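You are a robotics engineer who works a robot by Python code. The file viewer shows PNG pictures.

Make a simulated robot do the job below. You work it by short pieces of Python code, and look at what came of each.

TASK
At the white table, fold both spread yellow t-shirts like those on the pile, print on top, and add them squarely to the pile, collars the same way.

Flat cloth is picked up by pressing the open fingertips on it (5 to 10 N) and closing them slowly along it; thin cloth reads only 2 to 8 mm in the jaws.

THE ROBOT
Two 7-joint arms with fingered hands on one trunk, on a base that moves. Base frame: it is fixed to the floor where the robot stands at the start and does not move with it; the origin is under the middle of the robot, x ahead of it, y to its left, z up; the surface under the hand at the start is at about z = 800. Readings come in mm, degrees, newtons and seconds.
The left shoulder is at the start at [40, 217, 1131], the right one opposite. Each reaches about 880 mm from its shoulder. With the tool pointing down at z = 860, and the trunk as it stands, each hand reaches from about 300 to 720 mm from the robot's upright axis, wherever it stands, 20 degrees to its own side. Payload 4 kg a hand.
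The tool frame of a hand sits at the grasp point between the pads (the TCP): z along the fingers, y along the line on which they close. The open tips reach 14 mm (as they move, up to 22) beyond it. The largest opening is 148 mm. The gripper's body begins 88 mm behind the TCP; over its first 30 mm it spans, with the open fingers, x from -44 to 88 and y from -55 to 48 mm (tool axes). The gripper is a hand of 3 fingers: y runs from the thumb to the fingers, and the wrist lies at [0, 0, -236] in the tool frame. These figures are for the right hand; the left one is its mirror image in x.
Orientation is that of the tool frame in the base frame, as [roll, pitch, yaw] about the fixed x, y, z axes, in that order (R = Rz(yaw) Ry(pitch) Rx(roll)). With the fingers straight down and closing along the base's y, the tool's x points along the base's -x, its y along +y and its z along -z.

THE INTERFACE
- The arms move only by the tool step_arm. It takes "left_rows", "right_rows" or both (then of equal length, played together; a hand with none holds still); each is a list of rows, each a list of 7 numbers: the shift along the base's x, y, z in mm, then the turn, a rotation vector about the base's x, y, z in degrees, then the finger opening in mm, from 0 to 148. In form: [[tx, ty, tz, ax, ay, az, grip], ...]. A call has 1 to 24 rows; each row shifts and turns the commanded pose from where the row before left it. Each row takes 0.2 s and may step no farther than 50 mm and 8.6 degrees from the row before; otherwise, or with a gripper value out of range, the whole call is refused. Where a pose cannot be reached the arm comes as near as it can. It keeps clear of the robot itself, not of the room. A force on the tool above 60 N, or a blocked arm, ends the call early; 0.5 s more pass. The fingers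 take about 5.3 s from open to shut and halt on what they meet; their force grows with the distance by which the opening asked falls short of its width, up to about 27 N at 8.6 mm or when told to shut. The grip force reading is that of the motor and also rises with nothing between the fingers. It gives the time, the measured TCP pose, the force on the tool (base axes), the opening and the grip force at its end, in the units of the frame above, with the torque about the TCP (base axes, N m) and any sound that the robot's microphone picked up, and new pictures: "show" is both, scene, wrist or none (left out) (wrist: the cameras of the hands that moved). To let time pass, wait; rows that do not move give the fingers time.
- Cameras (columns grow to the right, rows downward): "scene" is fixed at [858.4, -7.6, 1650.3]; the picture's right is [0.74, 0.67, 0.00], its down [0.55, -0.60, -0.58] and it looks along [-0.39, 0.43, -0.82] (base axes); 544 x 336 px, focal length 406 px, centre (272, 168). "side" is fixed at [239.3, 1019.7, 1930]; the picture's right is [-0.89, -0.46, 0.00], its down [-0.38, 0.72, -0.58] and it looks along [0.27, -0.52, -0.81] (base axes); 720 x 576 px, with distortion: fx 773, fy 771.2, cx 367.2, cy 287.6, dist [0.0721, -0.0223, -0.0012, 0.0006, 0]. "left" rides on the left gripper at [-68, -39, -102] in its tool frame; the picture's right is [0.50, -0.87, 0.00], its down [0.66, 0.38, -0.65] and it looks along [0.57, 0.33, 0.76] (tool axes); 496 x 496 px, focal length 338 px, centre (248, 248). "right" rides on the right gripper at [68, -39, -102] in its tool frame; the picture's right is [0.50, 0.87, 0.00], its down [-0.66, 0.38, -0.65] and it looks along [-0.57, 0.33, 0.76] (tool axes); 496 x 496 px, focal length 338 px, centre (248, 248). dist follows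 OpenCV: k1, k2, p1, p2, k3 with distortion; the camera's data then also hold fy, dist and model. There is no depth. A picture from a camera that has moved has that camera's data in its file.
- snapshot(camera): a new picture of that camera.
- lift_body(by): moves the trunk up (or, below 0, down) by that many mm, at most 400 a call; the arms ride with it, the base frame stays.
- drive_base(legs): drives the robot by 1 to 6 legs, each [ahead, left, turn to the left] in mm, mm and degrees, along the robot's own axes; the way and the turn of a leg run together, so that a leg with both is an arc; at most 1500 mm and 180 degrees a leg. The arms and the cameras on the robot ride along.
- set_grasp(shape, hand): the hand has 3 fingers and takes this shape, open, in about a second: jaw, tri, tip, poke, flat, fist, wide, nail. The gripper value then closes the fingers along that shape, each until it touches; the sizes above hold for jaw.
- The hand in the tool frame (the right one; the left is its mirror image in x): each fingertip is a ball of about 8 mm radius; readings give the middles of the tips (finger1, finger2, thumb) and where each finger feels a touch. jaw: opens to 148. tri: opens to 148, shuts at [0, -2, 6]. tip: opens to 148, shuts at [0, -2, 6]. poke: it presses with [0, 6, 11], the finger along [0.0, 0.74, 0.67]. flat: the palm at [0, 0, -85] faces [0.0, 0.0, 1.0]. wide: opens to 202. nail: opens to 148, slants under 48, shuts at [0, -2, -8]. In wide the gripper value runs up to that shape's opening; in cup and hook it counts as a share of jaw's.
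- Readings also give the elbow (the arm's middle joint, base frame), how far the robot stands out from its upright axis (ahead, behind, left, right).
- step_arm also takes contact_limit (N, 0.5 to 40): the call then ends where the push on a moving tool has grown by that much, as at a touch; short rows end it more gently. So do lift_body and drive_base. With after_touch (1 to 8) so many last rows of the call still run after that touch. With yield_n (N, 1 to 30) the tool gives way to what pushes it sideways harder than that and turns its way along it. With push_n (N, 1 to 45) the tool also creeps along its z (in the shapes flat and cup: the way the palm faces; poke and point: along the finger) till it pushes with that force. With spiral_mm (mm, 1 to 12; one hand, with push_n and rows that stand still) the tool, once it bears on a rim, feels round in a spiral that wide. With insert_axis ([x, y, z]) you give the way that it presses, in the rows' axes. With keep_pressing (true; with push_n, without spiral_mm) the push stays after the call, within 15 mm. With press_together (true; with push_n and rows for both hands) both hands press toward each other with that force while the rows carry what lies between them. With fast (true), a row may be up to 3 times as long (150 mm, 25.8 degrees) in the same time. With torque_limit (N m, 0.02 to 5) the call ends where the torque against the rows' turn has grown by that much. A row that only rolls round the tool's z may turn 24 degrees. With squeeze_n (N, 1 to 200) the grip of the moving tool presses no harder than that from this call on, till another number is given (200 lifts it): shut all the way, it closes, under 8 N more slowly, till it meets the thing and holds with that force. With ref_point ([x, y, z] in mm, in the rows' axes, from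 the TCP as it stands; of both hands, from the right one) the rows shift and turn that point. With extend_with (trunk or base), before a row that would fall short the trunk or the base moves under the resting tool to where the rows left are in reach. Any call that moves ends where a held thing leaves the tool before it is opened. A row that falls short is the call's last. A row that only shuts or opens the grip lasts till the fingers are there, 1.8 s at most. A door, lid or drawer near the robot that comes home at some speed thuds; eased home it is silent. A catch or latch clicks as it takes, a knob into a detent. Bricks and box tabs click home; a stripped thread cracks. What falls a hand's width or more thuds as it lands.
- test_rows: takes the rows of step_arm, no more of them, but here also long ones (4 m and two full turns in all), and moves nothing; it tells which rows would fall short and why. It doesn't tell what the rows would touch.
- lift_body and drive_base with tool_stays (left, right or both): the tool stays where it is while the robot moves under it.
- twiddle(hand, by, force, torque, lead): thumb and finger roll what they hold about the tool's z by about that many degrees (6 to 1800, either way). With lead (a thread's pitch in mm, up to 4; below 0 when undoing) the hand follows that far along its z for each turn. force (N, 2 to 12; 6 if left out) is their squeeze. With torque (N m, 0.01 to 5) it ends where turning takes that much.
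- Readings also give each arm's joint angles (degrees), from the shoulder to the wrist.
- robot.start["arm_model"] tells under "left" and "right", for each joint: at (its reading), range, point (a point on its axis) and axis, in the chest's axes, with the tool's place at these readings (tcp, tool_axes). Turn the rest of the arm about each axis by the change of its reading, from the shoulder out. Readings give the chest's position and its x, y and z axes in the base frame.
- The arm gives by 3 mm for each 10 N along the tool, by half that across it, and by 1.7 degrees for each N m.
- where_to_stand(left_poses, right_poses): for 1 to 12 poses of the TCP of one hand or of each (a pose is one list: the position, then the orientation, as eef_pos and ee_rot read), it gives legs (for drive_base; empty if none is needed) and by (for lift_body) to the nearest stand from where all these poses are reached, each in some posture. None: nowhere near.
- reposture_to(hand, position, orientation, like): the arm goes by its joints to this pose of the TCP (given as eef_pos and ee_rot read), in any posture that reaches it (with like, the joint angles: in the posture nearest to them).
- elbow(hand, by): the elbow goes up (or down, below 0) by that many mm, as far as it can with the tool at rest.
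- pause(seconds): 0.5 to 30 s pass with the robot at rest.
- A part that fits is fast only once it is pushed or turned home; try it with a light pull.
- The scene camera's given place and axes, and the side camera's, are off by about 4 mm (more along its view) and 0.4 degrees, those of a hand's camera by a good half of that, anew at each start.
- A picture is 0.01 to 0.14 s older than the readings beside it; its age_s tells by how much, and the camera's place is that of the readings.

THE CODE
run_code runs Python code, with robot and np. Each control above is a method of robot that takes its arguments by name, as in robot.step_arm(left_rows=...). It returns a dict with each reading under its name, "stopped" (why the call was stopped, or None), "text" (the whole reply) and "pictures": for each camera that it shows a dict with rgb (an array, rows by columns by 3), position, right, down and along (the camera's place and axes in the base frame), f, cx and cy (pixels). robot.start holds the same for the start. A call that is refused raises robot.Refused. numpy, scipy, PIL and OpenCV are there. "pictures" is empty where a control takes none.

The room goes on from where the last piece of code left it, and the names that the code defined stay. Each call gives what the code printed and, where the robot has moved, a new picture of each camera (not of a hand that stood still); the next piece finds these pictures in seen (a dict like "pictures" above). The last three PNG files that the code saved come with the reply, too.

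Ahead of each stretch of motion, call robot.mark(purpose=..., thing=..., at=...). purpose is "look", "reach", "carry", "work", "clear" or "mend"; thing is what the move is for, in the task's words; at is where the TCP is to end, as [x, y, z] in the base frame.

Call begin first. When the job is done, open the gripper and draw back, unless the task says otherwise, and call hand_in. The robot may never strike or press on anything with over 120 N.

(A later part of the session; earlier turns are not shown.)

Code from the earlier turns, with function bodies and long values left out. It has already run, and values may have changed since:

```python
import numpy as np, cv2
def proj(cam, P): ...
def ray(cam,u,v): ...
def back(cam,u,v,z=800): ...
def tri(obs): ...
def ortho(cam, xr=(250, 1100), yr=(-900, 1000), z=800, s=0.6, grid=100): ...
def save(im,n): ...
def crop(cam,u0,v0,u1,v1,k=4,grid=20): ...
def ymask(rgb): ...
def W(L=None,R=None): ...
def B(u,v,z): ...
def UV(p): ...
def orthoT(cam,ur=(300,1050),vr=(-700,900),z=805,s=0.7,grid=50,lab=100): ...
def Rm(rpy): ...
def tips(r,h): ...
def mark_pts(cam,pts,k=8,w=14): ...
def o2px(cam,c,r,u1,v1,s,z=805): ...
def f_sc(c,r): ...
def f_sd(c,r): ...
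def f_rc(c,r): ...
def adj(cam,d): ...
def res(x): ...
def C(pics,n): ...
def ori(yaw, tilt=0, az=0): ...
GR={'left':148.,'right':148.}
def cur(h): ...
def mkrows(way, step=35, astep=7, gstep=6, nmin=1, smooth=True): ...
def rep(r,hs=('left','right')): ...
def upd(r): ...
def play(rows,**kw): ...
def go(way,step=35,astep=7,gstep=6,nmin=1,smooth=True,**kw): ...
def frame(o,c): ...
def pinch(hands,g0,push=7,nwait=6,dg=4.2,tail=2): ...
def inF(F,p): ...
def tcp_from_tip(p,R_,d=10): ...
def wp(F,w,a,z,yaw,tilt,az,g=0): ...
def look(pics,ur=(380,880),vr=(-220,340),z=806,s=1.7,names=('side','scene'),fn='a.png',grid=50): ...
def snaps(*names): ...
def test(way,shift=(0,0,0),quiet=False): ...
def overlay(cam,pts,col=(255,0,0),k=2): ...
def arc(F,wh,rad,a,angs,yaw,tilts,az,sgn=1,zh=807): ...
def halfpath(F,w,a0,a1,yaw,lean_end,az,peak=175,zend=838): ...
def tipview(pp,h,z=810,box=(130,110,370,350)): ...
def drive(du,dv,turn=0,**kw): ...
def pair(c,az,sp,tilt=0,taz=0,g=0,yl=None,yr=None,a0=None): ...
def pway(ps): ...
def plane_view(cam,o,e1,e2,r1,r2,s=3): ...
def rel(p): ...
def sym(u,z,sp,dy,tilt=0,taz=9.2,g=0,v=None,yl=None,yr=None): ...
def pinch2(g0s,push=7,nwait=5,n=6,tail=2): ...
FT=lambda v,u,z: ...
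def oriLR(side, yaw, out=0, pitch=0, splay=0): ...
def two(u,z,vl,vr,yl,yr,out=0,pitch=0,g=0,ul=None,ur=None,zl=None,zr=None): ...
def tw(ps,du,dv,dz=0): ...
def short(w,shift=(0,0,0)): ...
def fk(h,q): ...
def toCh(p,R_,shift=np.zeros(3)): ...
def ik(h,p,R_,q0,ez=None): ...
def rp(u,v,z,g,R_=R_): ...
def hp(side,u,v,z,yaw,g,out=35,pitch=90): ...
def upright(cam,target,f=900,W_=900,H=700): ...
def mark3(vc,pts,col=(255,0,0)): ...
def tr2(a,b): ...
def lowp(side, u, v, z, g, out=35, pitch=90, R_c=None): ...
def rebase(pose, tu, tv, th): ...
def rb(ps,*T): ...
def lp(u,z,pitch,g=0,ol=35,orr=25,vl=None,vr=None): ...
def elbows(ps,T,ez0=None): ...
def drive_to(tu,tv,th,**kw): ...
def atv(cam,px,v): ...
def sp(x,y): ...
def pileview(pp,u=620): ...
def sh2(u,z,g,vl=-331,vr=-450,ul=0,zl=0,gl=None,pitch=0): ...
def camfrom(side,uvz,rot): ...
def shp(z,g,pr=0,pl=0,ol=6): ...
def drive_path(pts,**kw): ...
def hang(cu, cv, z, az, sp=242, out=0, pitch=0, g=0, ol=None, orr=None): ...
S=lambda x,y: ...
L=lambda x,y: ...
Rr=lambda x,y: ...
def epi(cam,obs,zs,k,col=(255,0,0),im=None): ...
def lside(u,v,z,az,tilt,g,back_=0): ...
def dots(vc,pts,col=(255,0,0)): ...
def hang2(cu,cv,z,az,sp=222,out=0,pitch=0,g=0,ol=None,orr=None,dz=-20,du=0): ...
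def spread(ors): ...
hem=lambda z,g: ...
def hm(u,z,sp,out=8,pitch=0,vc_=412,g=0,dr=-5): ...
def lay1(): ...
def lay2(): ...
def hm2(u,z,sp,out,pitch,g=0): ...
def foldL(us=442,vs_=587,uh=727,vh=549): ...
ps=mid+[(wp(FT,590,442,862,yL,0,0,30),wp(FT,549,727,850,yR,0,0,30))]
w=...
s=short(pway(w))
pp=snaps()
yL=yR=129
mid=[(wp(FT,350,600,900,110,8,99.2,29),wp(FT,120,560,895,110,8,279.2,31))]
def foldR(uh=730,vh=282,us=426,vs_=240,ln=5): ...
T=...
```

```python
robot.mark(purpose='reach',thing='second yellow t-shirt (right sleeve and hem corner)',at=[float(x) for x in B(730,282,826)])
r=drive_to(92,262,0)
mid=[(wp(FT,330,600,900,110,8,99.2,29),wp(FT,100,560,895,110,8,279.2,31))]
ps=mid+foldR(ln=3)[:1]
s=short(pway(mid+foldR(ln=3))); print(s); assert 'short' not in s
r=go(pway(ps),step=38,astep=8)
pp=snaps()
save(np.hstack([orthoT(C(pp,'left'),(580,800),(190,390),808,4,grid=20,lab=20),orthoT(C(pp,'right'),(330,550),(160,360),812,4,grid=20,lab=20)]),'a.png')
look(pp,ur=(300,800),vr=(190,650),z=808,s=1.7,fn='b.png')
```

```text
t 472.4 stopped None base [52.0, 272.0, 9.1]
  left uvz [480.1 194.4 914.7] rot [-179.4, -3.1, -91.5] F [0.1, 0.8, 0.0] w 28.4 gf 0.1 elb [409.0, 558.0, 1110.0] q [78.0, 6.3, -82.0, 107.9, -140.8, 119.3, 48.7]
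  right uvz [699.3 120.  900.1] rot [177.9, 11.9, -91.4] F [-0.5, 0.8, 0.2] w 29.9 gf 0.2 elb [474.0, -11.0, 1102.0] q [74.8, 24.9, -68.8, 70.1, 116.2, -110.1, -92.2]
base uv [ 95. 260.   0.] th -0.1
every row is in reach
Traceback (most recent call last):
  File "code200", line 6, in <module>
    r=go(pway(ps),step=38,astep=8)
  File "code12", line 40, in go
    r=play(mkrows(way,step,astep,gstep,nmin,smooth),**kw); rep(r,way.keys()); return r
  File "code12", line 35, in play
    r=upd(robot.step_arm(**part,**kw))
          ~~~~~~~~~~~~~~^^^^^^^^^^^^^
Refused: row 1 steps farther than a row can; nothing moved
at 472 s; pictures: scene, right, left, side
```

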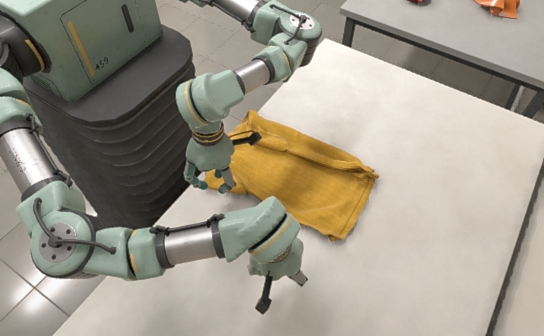

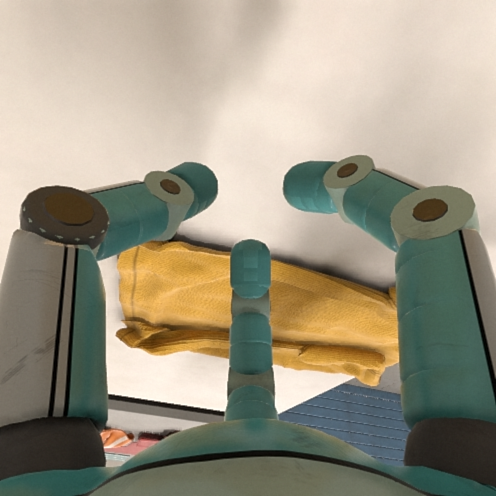

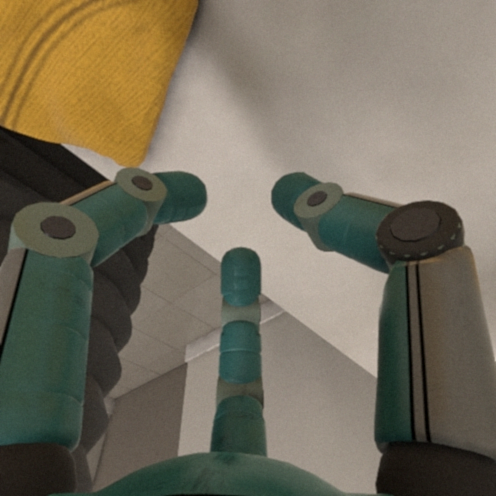

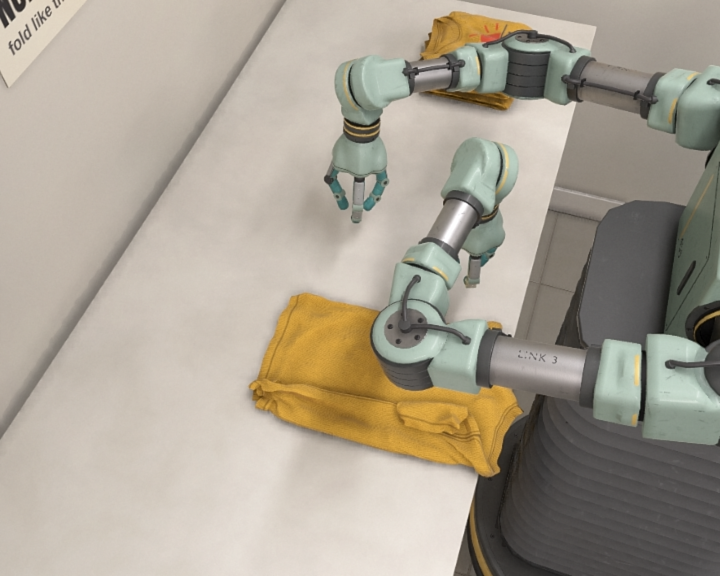

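```python
r=go(pway(ps),step=32,astep=8)
pp=snaps()
save(np.hstack([orthoT(C(pp,'left'),(580,800),(190,390),808,4,grid=20,lab=20),orthoT(C(pp,'right'),(330,550),(160,360),812,4,grid=20,lab=20)]),'a.png')
look(pp,ur=(300,800),vr=(190,650),z=808,s=1.7,fn='b.png')
```

```text
t 476.2 stopped None base [52.0, 272.1, 9.1]
  left uvz [729.5 283.7 860.2] rot [-179.1, -2.8, -50.8] F [-0.4, 0.9, 0.0] w 28.4 gf 0.0 elb [413.0, 534.0, 1108.0] q [77.4, 2.5, -77.2, 46.8, -140.9, 105.2, 39.9]
  right uvz [426.  240.5 871.6] rot [-179.9, 0.1, -50.8] F [0.0, 0.7, -0.2] w 31.1 gf 0.0 elb [479.0, 45.0, 1091.0] q [75.4, 16.2, -89.3, 125.5, 115.6, -117.3, -62.2]
at 476 s; pictures: scene, right, left, side, a.png, b.png
```

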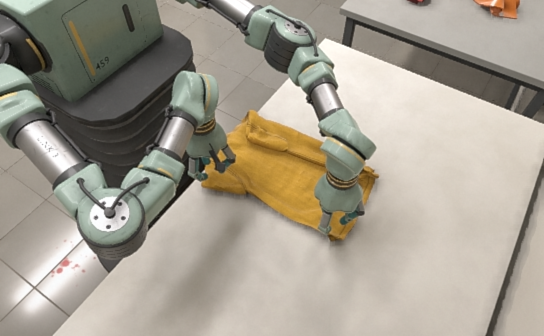

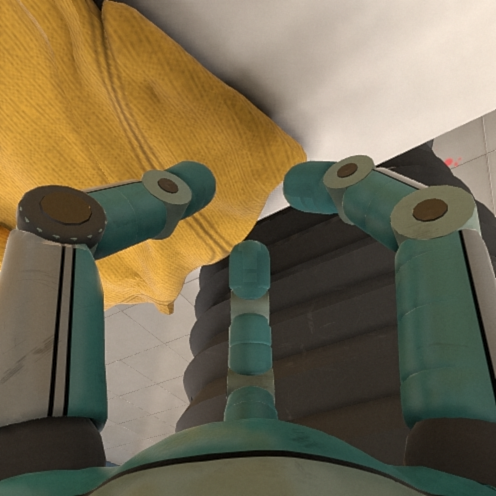

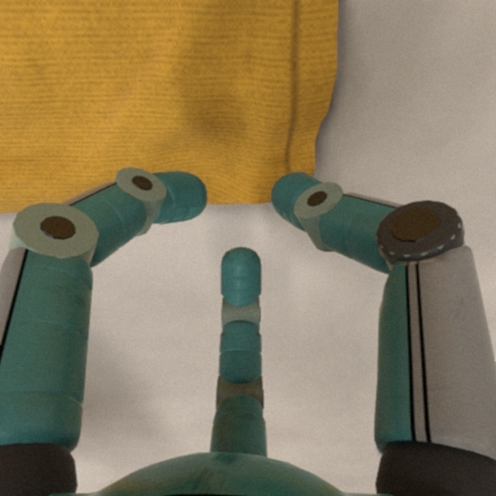

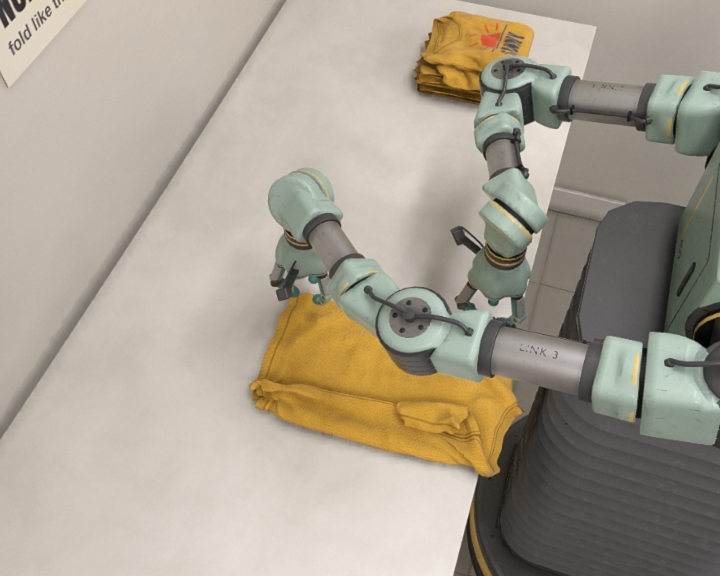

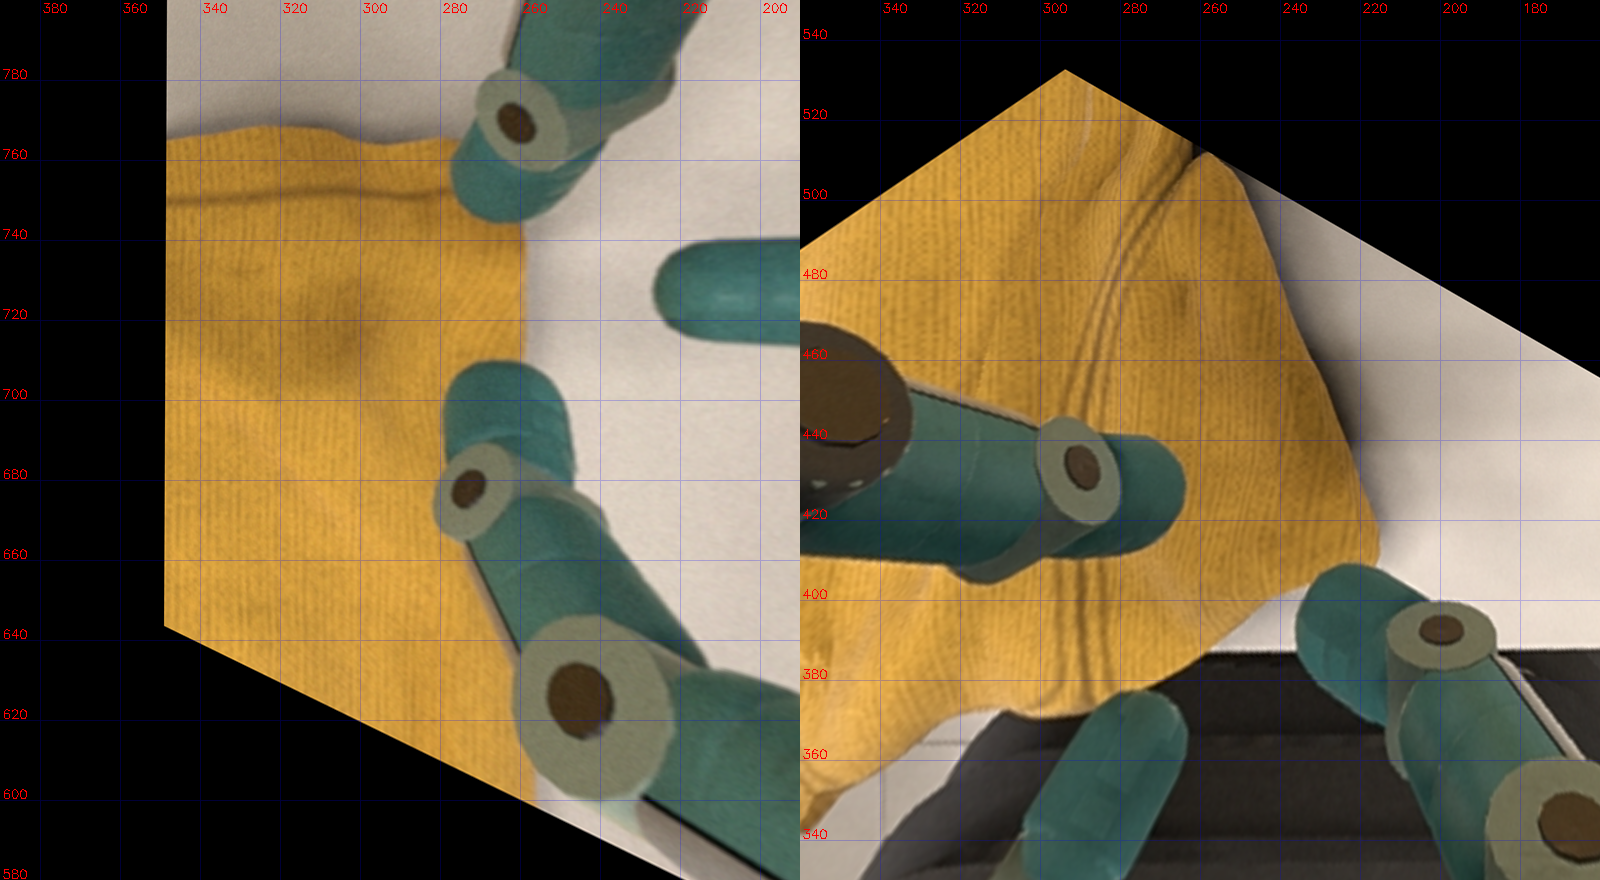

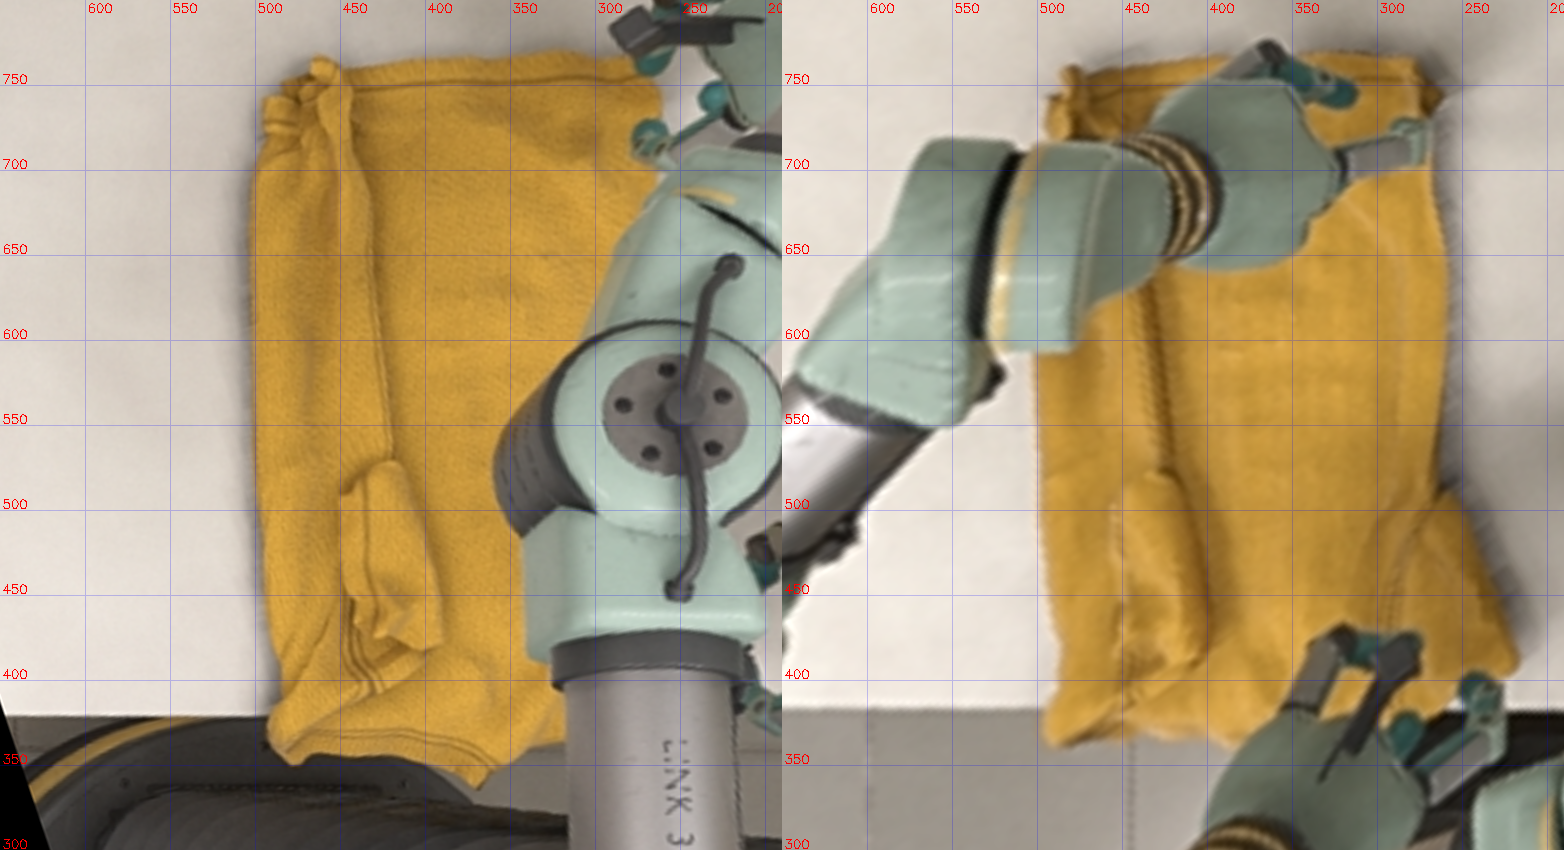

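```python
r=go(pway([(wp(FT,277,733,817,yL,3,150,29),wp(FT,237,428,822,yR,0,0,32))]),step=16)
r=pinch2({'left':29,'right':32},push=6,nwait=5,n=7)
pp=snaps('left','right')
save(np.hstack([tipview(pp,'left',810,box=(100,60,400,340)),tipview(pp,'right',808,box=(100,60,400,340))]),'a.png')
```

```text
t 477.3 stopped None base [52.0, 272.1, 9.1]
  left uvz [732.5 276.8 826.5] rot [-178.7, -2.7, -51.4] F [0.0, 0.9, 0.4] w 28.4 gf 0.0 elb [411.0, 514.0, 1092.0] q [74.7, -0.6, -77.2, 40.6, -141.1, 100.5, 38.7]
  right uvz [428.2 237.1 832.6] rot [179.9, -0.4, -51.3] F [0.0, 0.5, 0.3] w 31.1 gf 0.1 elb [467.0, 39.0, 1054.0] q [69.1, 17.0, -90.1, 123.2, 109.5, -118.4, -64.4]
STOPPED time_s: 479.6
left_eef_pos: [678.5, 389.9, 814.4]
left_ee_rot: [-178.7, -2.7, -51.4]
left_contact_force: [0.5, 0.7, 2.2]
left_mean force: [-0.21, 0.97, 0.99]
left_wrist_torque: [-0.13, 0.03, 0.03]
left_width: 19.7
left_grasp_force: 3.5
left_shape: jaw
left_fingertips: [[-11.3, 5.4, 3.0], [11.5, 6.4, 4.3], [0.9, -14.4, 4.0]]
left_joint angles: [73.7, -1.3, -77.1, 39.0, -141.1, 98.8, 38.6]
left_elbow: [409.0, 509.0, 1086.0]
right_eef_pos: [384.2, 301.9, 818.9]
right_ee_rot: [179.9, -0.4, -51.3]
right_contact_force: [0.6, -0.4, 1.3]
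right_mean force: [0.35, 0.58, 0.24]
right_wrist_torque: [-0.01, 0.13, 0.01]
right_width: 26.9
right_grasp_force: 0.0
right_shape: jaw
right_fingertips: [[19.5, 10.4, 5.1], [-18.0, 9.7, 6.6], [0.2, -20.4, 6.6]]
right_joint angles: [67.1, 17.2, -90.5, 122.3, 107.1, -118.1, -65.7]
right_elbow: [462.0, 37.0, 1042.0]
left joints allow a turn about the tool's z of: [210.0, -140.0]
right joints allow a turn about the tool's z of: [240.0, -120.0]
trunk travel left (down, up): [-352.0, 153.0]
robot x, y, heading: [52.0, 272.1, 9.1]
stands out: [690.0, 280.0, 280.0, 360.0]
chest position: [56.5, 271.0, 1180.9]
chest axes: [[0.9875, 0.1577, -0.0049], [-0.1577, 0.9875, 0.0004], [0.0049, 0.0004, 1.0]]
stopped in row 6 (right hand): the held thing left the tool; the commanded pose is now the measured one
t 479.6 stopped stopped in row 6 (right hand): the held thing left the tool; the commanded pose is now the measured one base [52.0, 272.1, 9.1]
  left uvz [732.1 276.4 814.4] rot [-178.7, -2.7, -51.4] F [0.5, 0.7, 2.2] w 19.7 gf 3.5 elb [409.0, 509.0, 1086.0] q [73.7, -1.3, -77.1, 39.0, -141.1, 98.8, 38.6]
  right uvz [427.5 236.6 818.9] rot [179.9, -0.4, -51.3] F [0.6, -0.4, 1.3] w 26.9 gf 0.0 elb [462.0, 37.0, 1042.0] q [67.1, 17.2, -90.5, 122.3, 107.1, -118.1, -65.7]
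at 480 s; pictures: scene, right, left, side, a.png
```

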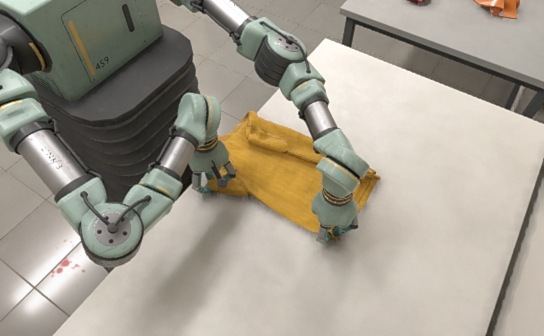

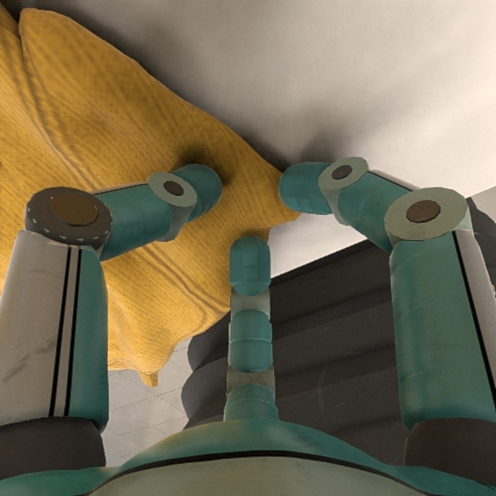

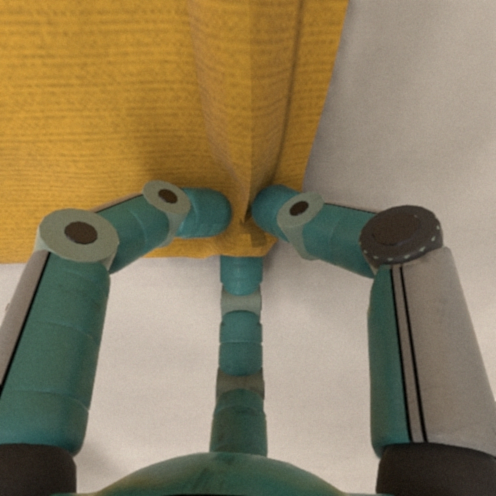

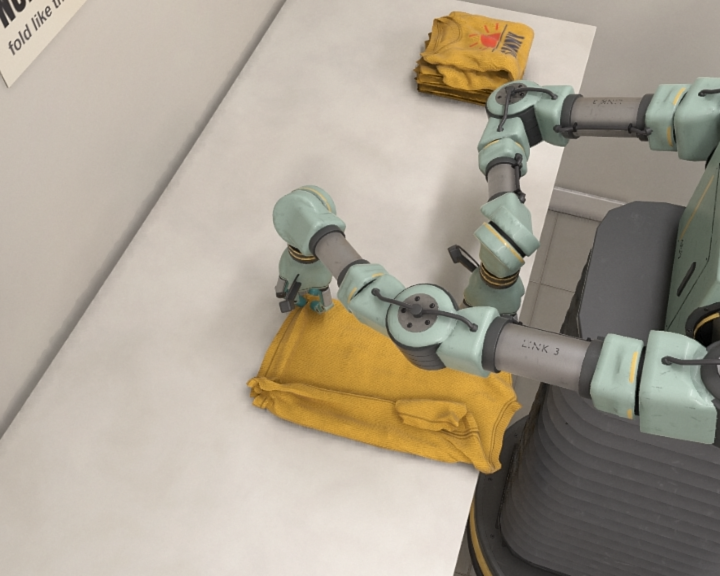

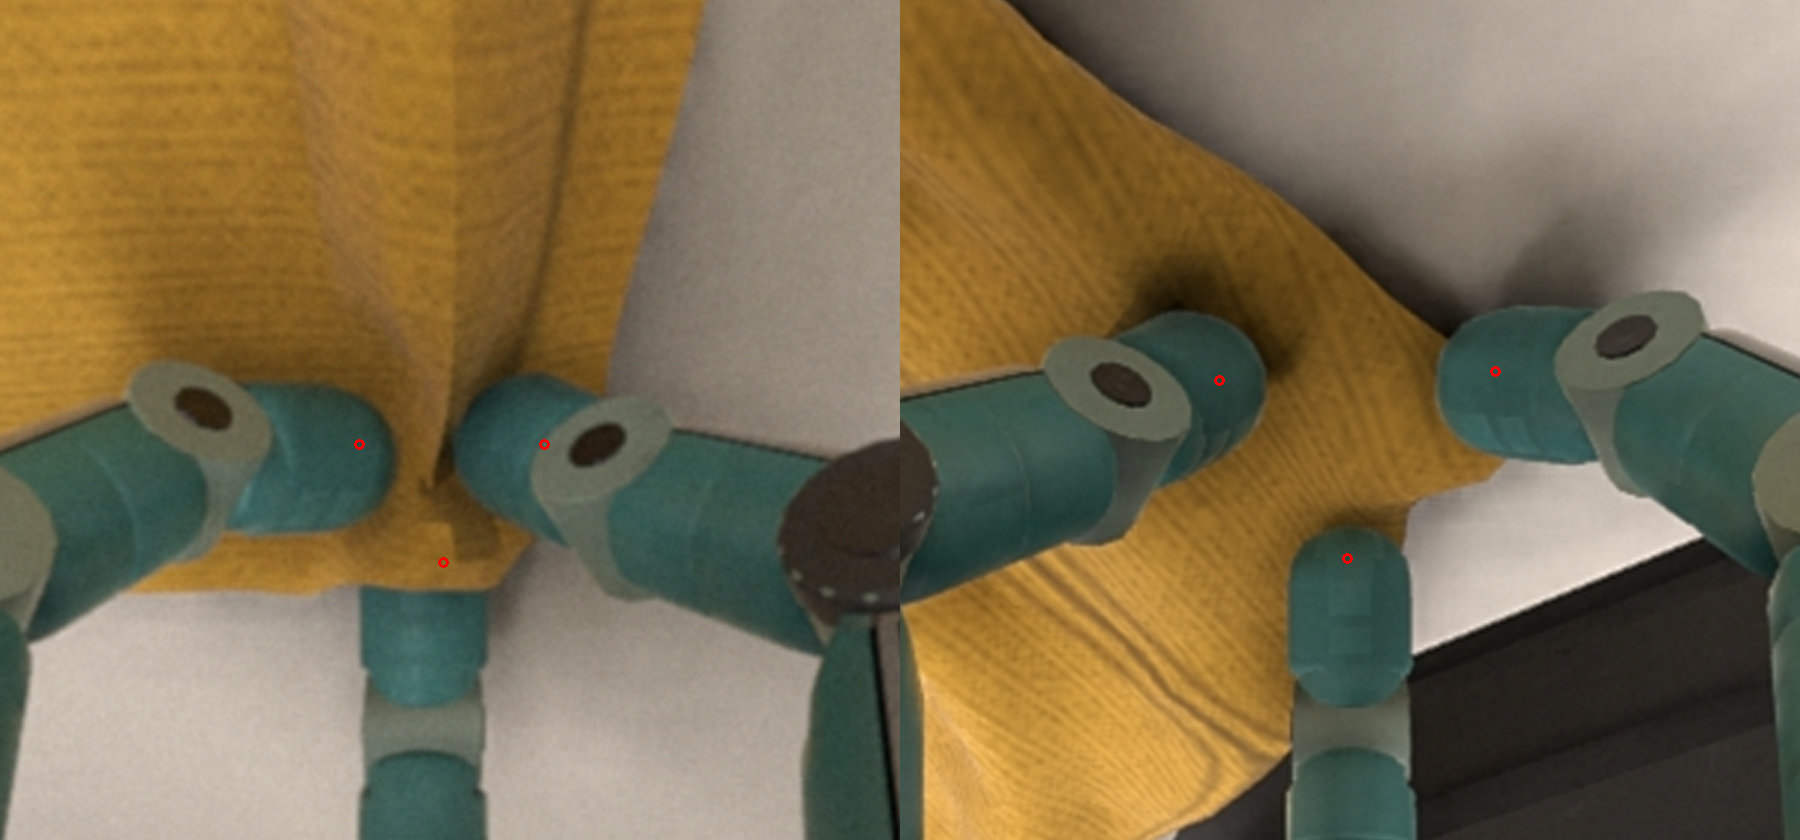

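```python
GR['left']=19.7; GR['right']=26.9
r=pinch2({'left':19.7,'right':26.9},push=6,nwait=2,n=6)
pp=snaps('left','right')
save(np.hstack([tipview(pp,'left',810,box=(100,60,400,340)),tipview(pp,'right',808,box=(100,60,400,340))]),'a.png')
```

```text
t 482.9 stopped None base [52.0, 272.1, 9.1]
  left uvz [732.5 277.2 814. ] rot [-178.7, -2.7, -51.3] F [-1.2, 1.6, 5.6] w 13.3 gf 27.3 elb [410.0, 507.0, 1086.0] q [73.8, -1.7, -77.1, 37.9, -140.9, 98.6, 38.1]
  right uvz [428.  237.2 815. ] rot [-179.8, -0.4, -51.3] F [0.8, 1.4, 4.8] w 15.6 gf 26.9 elb [461.0, 36.0, 1038.0] q [66.4, 17.3, -90.5, 121.9, 106.1, -117.9, -66.3]
at 483 s; pictures: scene, right, left, side, a.png
```

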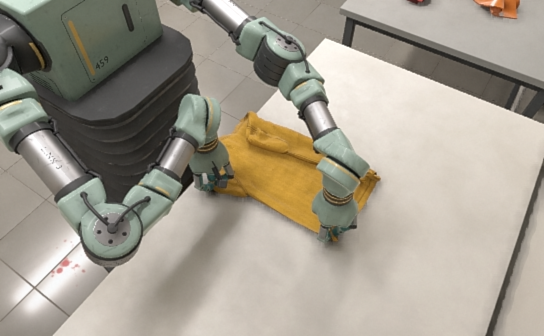

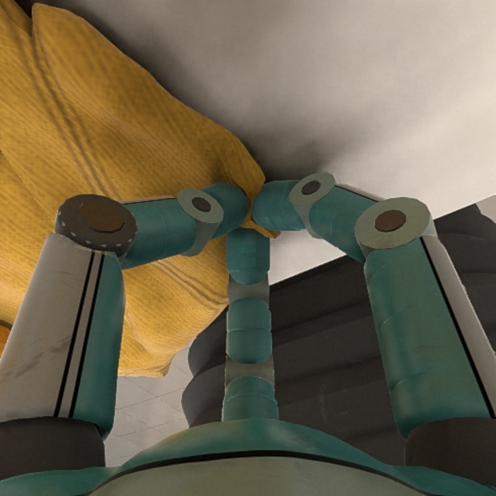

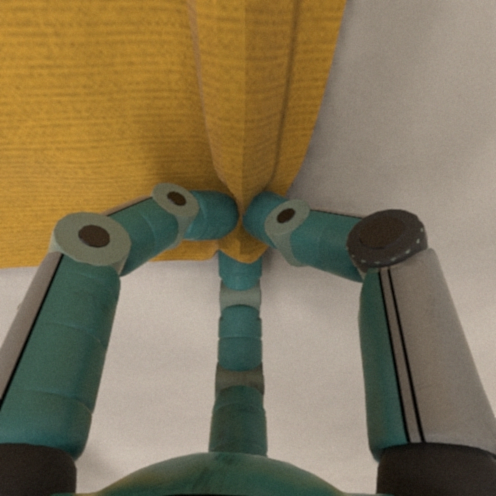

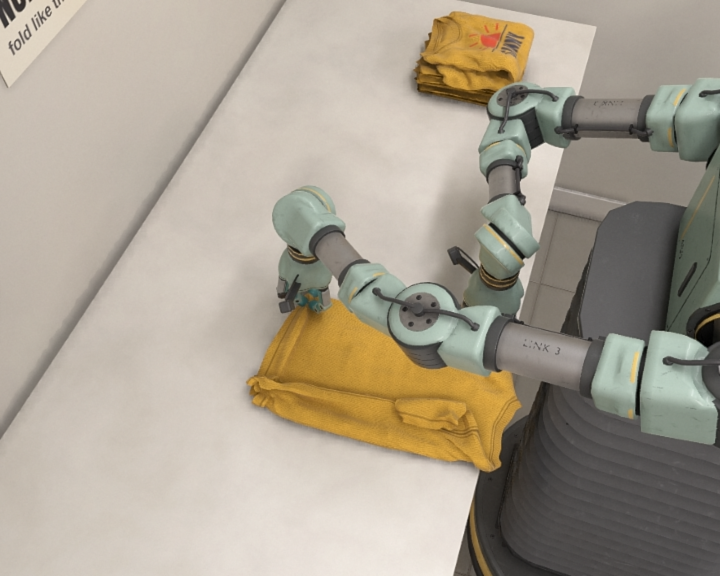

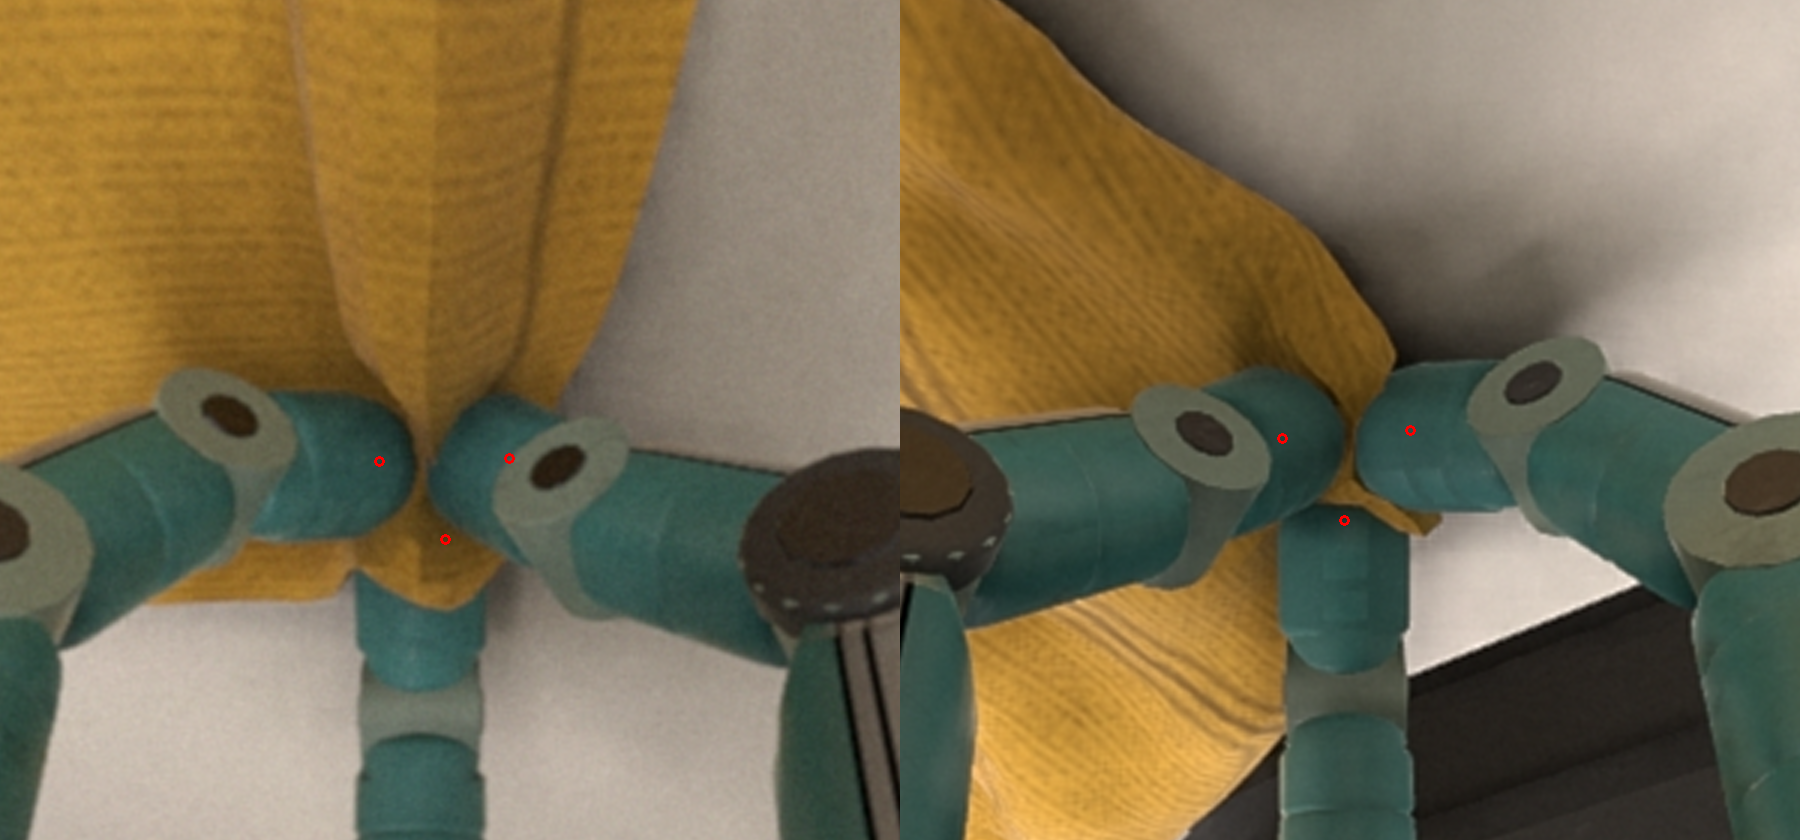

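```python
fold=[(wp(FT,281,733,826,yL,10,120),wp(FT,244,427,842,yR,0,0)),(wp(FT,304,734,845,yL,22,105),wp(FT,288,426,882,yR,0,0)),
      (wp(FT,326,734,844,yL,36,99.2),wp(FT,340,426,880,yR,0,0)),(wp(FT,344,734,832,yL,48,99.2),wp(FT,384,426,852,yR,0,0))]
s=short(pway(fold)); print(s); assert 'short' not in s
robot.mark(purpose='work',thing='second yellow t-shirt (right side fold)',at=[float(x) for x in fold[-1][1][0]])
r=go(pway(fold),step=20,astep=5)
pp=snaps()
look(pp,ur=(300,800),vr=(190,650),z=808,s=1.7)
save(np.hstack([cv2.resize(pp[h]['rgb'],None,fx=1.6,fy=1.6,interpolation=cv2.INTER_CUBIC) for h in ('left','right')]),'b.png')
save(orthoT(C(pp,'right'),(330,550),(240,500),808,3.5,grid=20,lab=20),'c.png')
```

```text
every row is in reach
t 485.8 stopped None base [52.0, 272.1, 9.1]
  left uvz [733.6 352.4 835.6] rot [151.1, -40.2, -40.0] F [0.3, 0.4, 0.1] w 13.3 gf 27.5 elb [357.0, 635.0, 1030.0] q [61.4, 18.7, -50.0, 41.2, -109.6, 92.6, 9.5]
  right uvz [425.9 384.8 859. ] rot [179.9, 0.1, -50.8] F [0.9, 0.0, -0.8] w 15.5 gf 27.1 elb [455.0, 185.0, 1080.0] q [73.6, -6.1, -89.9, 102.5, 113.5, -117.0, -63.0]
at 486 s; pictures: scene, right, left, side, a.png, b.png, c.png
```

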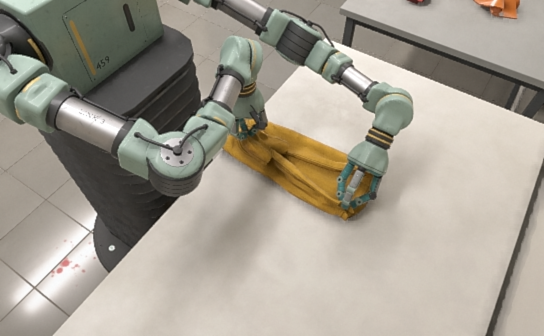

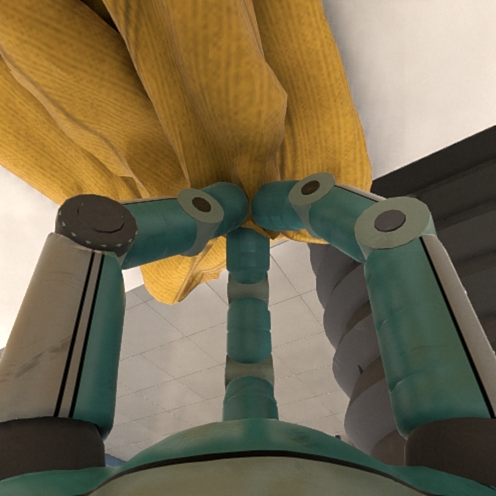

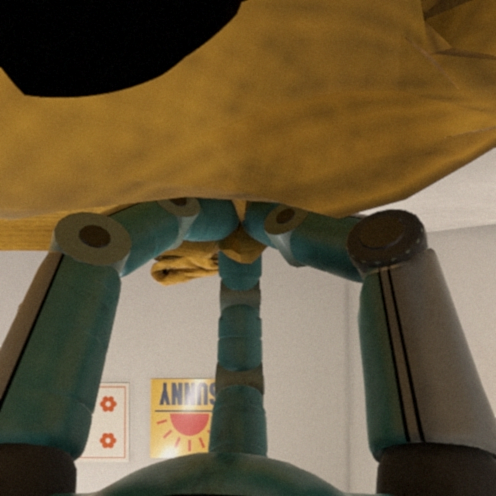

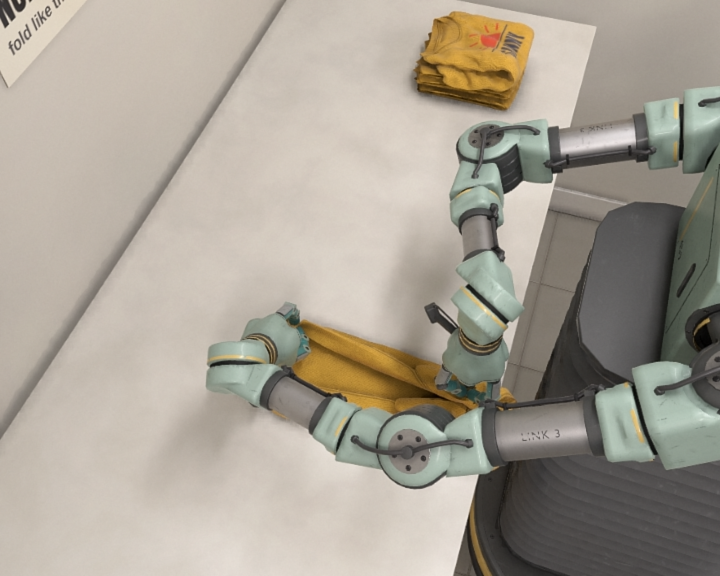

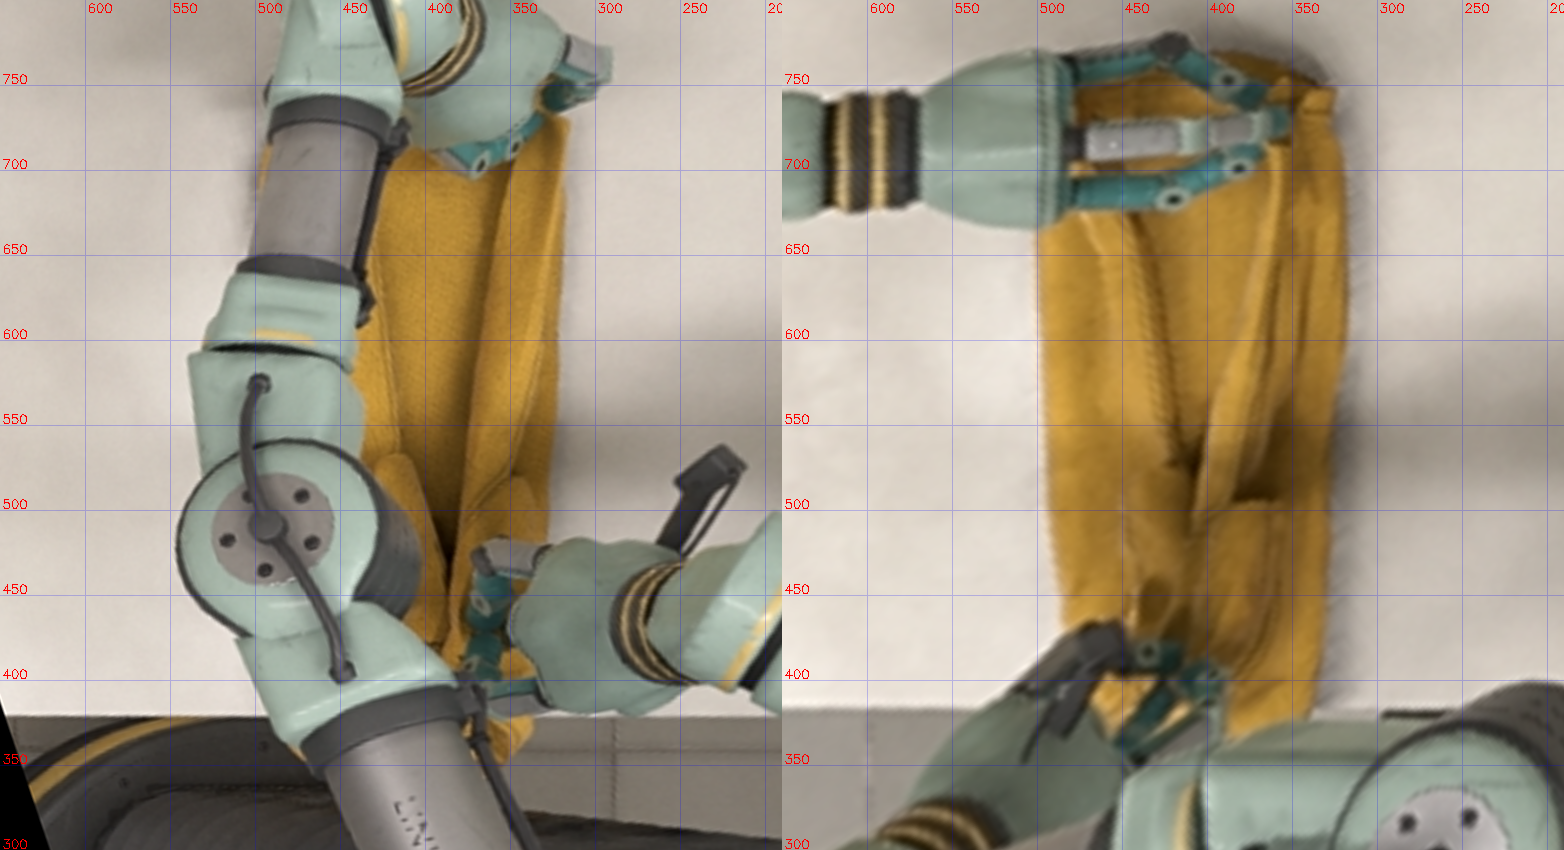

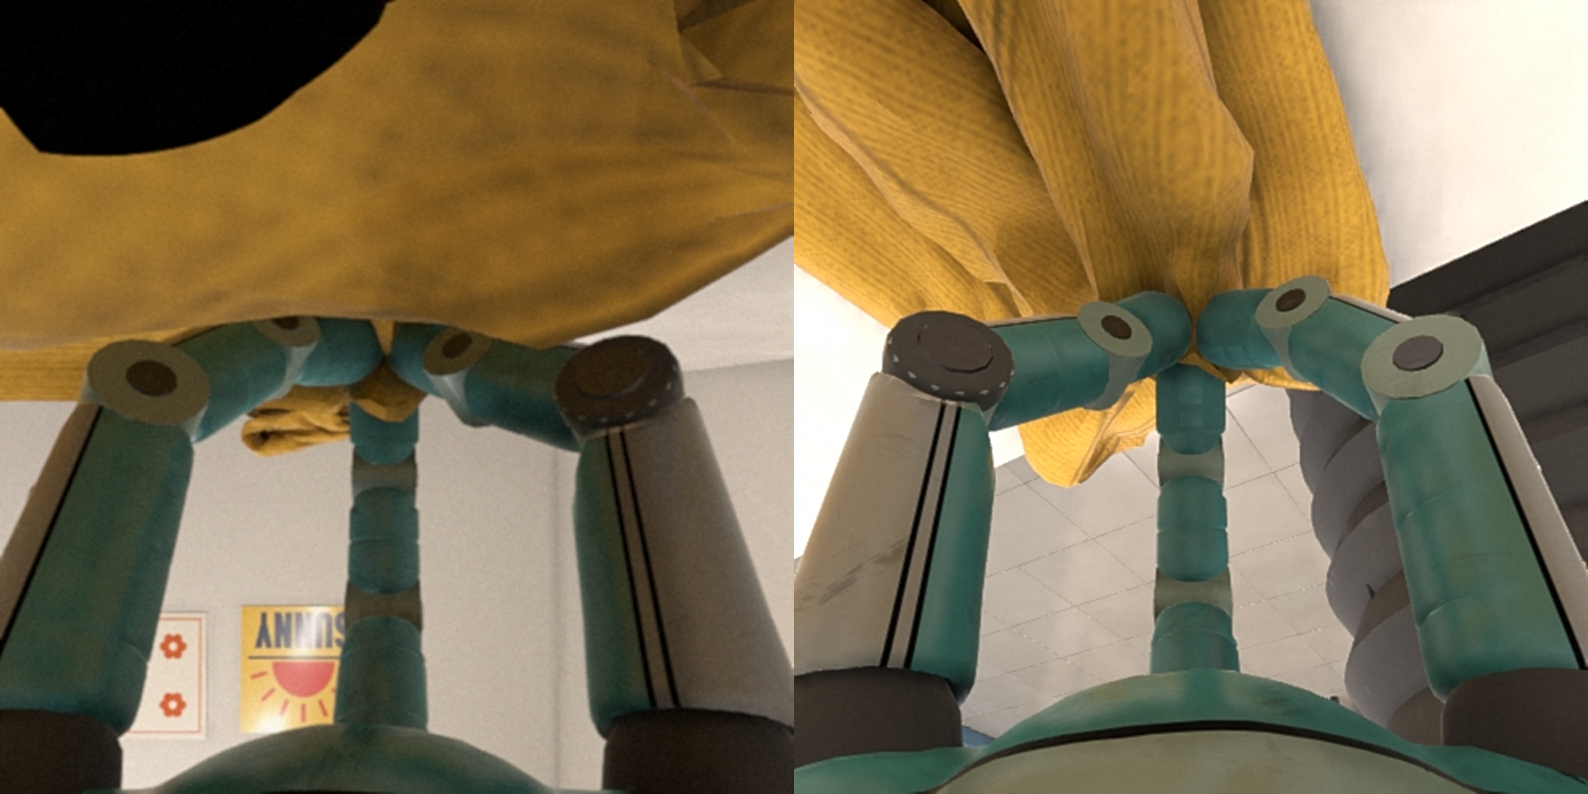

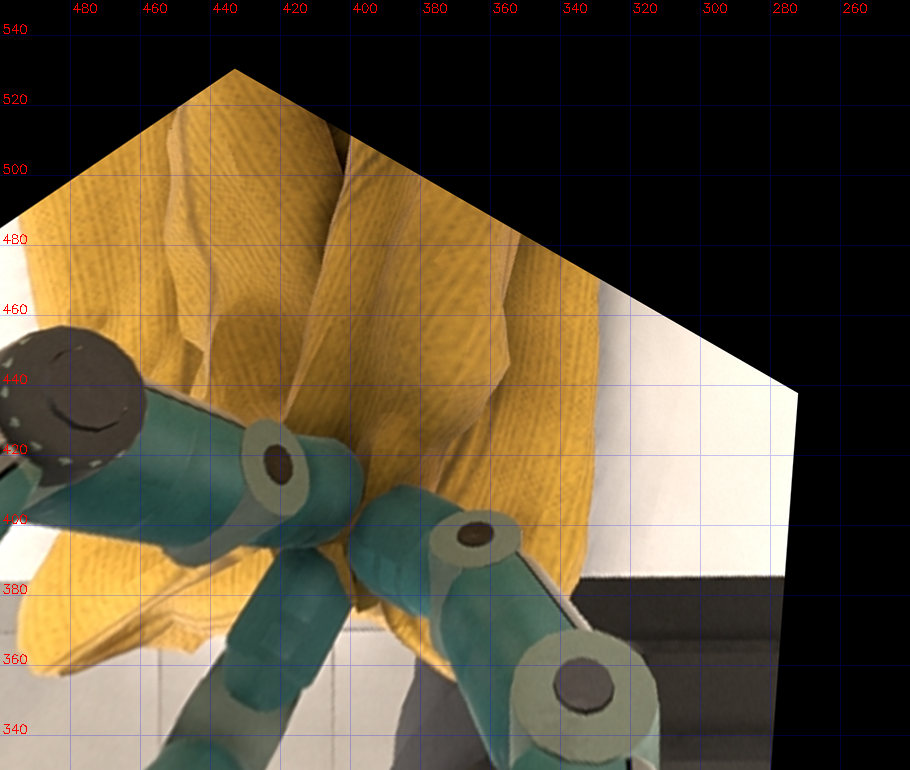

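```python
w=[(wp(FT,348,734,820,yL,34,99.2,0),wp(FT,380,426,828,yR,0,0,0)),(wp(FT,350,734,823,yL,30,99.2,29),wp(FT,381,426,829,yR,0,0,30))]
w2=[(wp(FT,362,733,852,yL,22,99.2,29),wp(FT,382,428,866,yR,0,0,30)),(wp(FT,430,715,890,yL-25,12,99.2,31),wp(FT,300,500,905,yR,6,279.2,31))]
s=short(pway(w+w2)); print(s); assert 'short' not in s
r=go(pway(w),step=12,astep=6,gstep=5.5,smooth=False)
robot.mark(purpose='clear',thing='second yellow t-shirt (right side fold)',at=[float(x) for x in w2[-1][1][0]])
r=go(pway(w2),step=28,astep=7)
pp=snaps()
look(pp,ur=(300,800),vr=(250,600),z=812,s=1.7)
look(pp,ur=(300,800),vr=(250,600),z=815,s=1.7,names=('left','right'),fn='b.png')
```

```text
every row is in reach
t 488.5 stopped None base [52.0, 272.1, 9.1]
  left uvz [734.6 353.9 832.1] rot [163.8, -25.7, -47.4] F [-0.1, 0.8, -0.1] w 28.2 gf 0.0 elb [371.0, 629.0, 1054.0] q [66.7, 17.9, -60.5, 47.9, -121.1, 93.6, 23.0]
  right uvz [426.2 381.1 839.2] rot [179.8, -0.4, -51.3] F [0.2, 0.0, 0.4] w 29.6 gf 0.0 elb [451.0, 182.0, 1066.0] q [71.4, -5.7, -91.2, 101.8, 110.7, -116.4, -63.7]
t 490.4 stopped None base [52.0, 272.1, 9.1]
  left uvz [714.1 431.7 899.6] rot [179.0, -12.1, -75.8] F [-0.1, 0.5, -0.1] w 29.4 gf 0.0 elb [361.0, 684.9, 1122.0] q [78.6, 27.7, -75.4, 65.1, -126.4, 104.8, 7.7]
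  right uvz [500.1 299.1 914.9] rot [-176.9, 5.6, -50.7] F [0.6, 0.2, -0.8] w 29.6 gf 0.0 elb [482.0, 75.0, 1102.0] q [76.6, 11.6, -79.4, 108.7, 118.3, -116.9, -76.1]
at 490 s; pictures: scene, right, left, side, a.png, b.png
```

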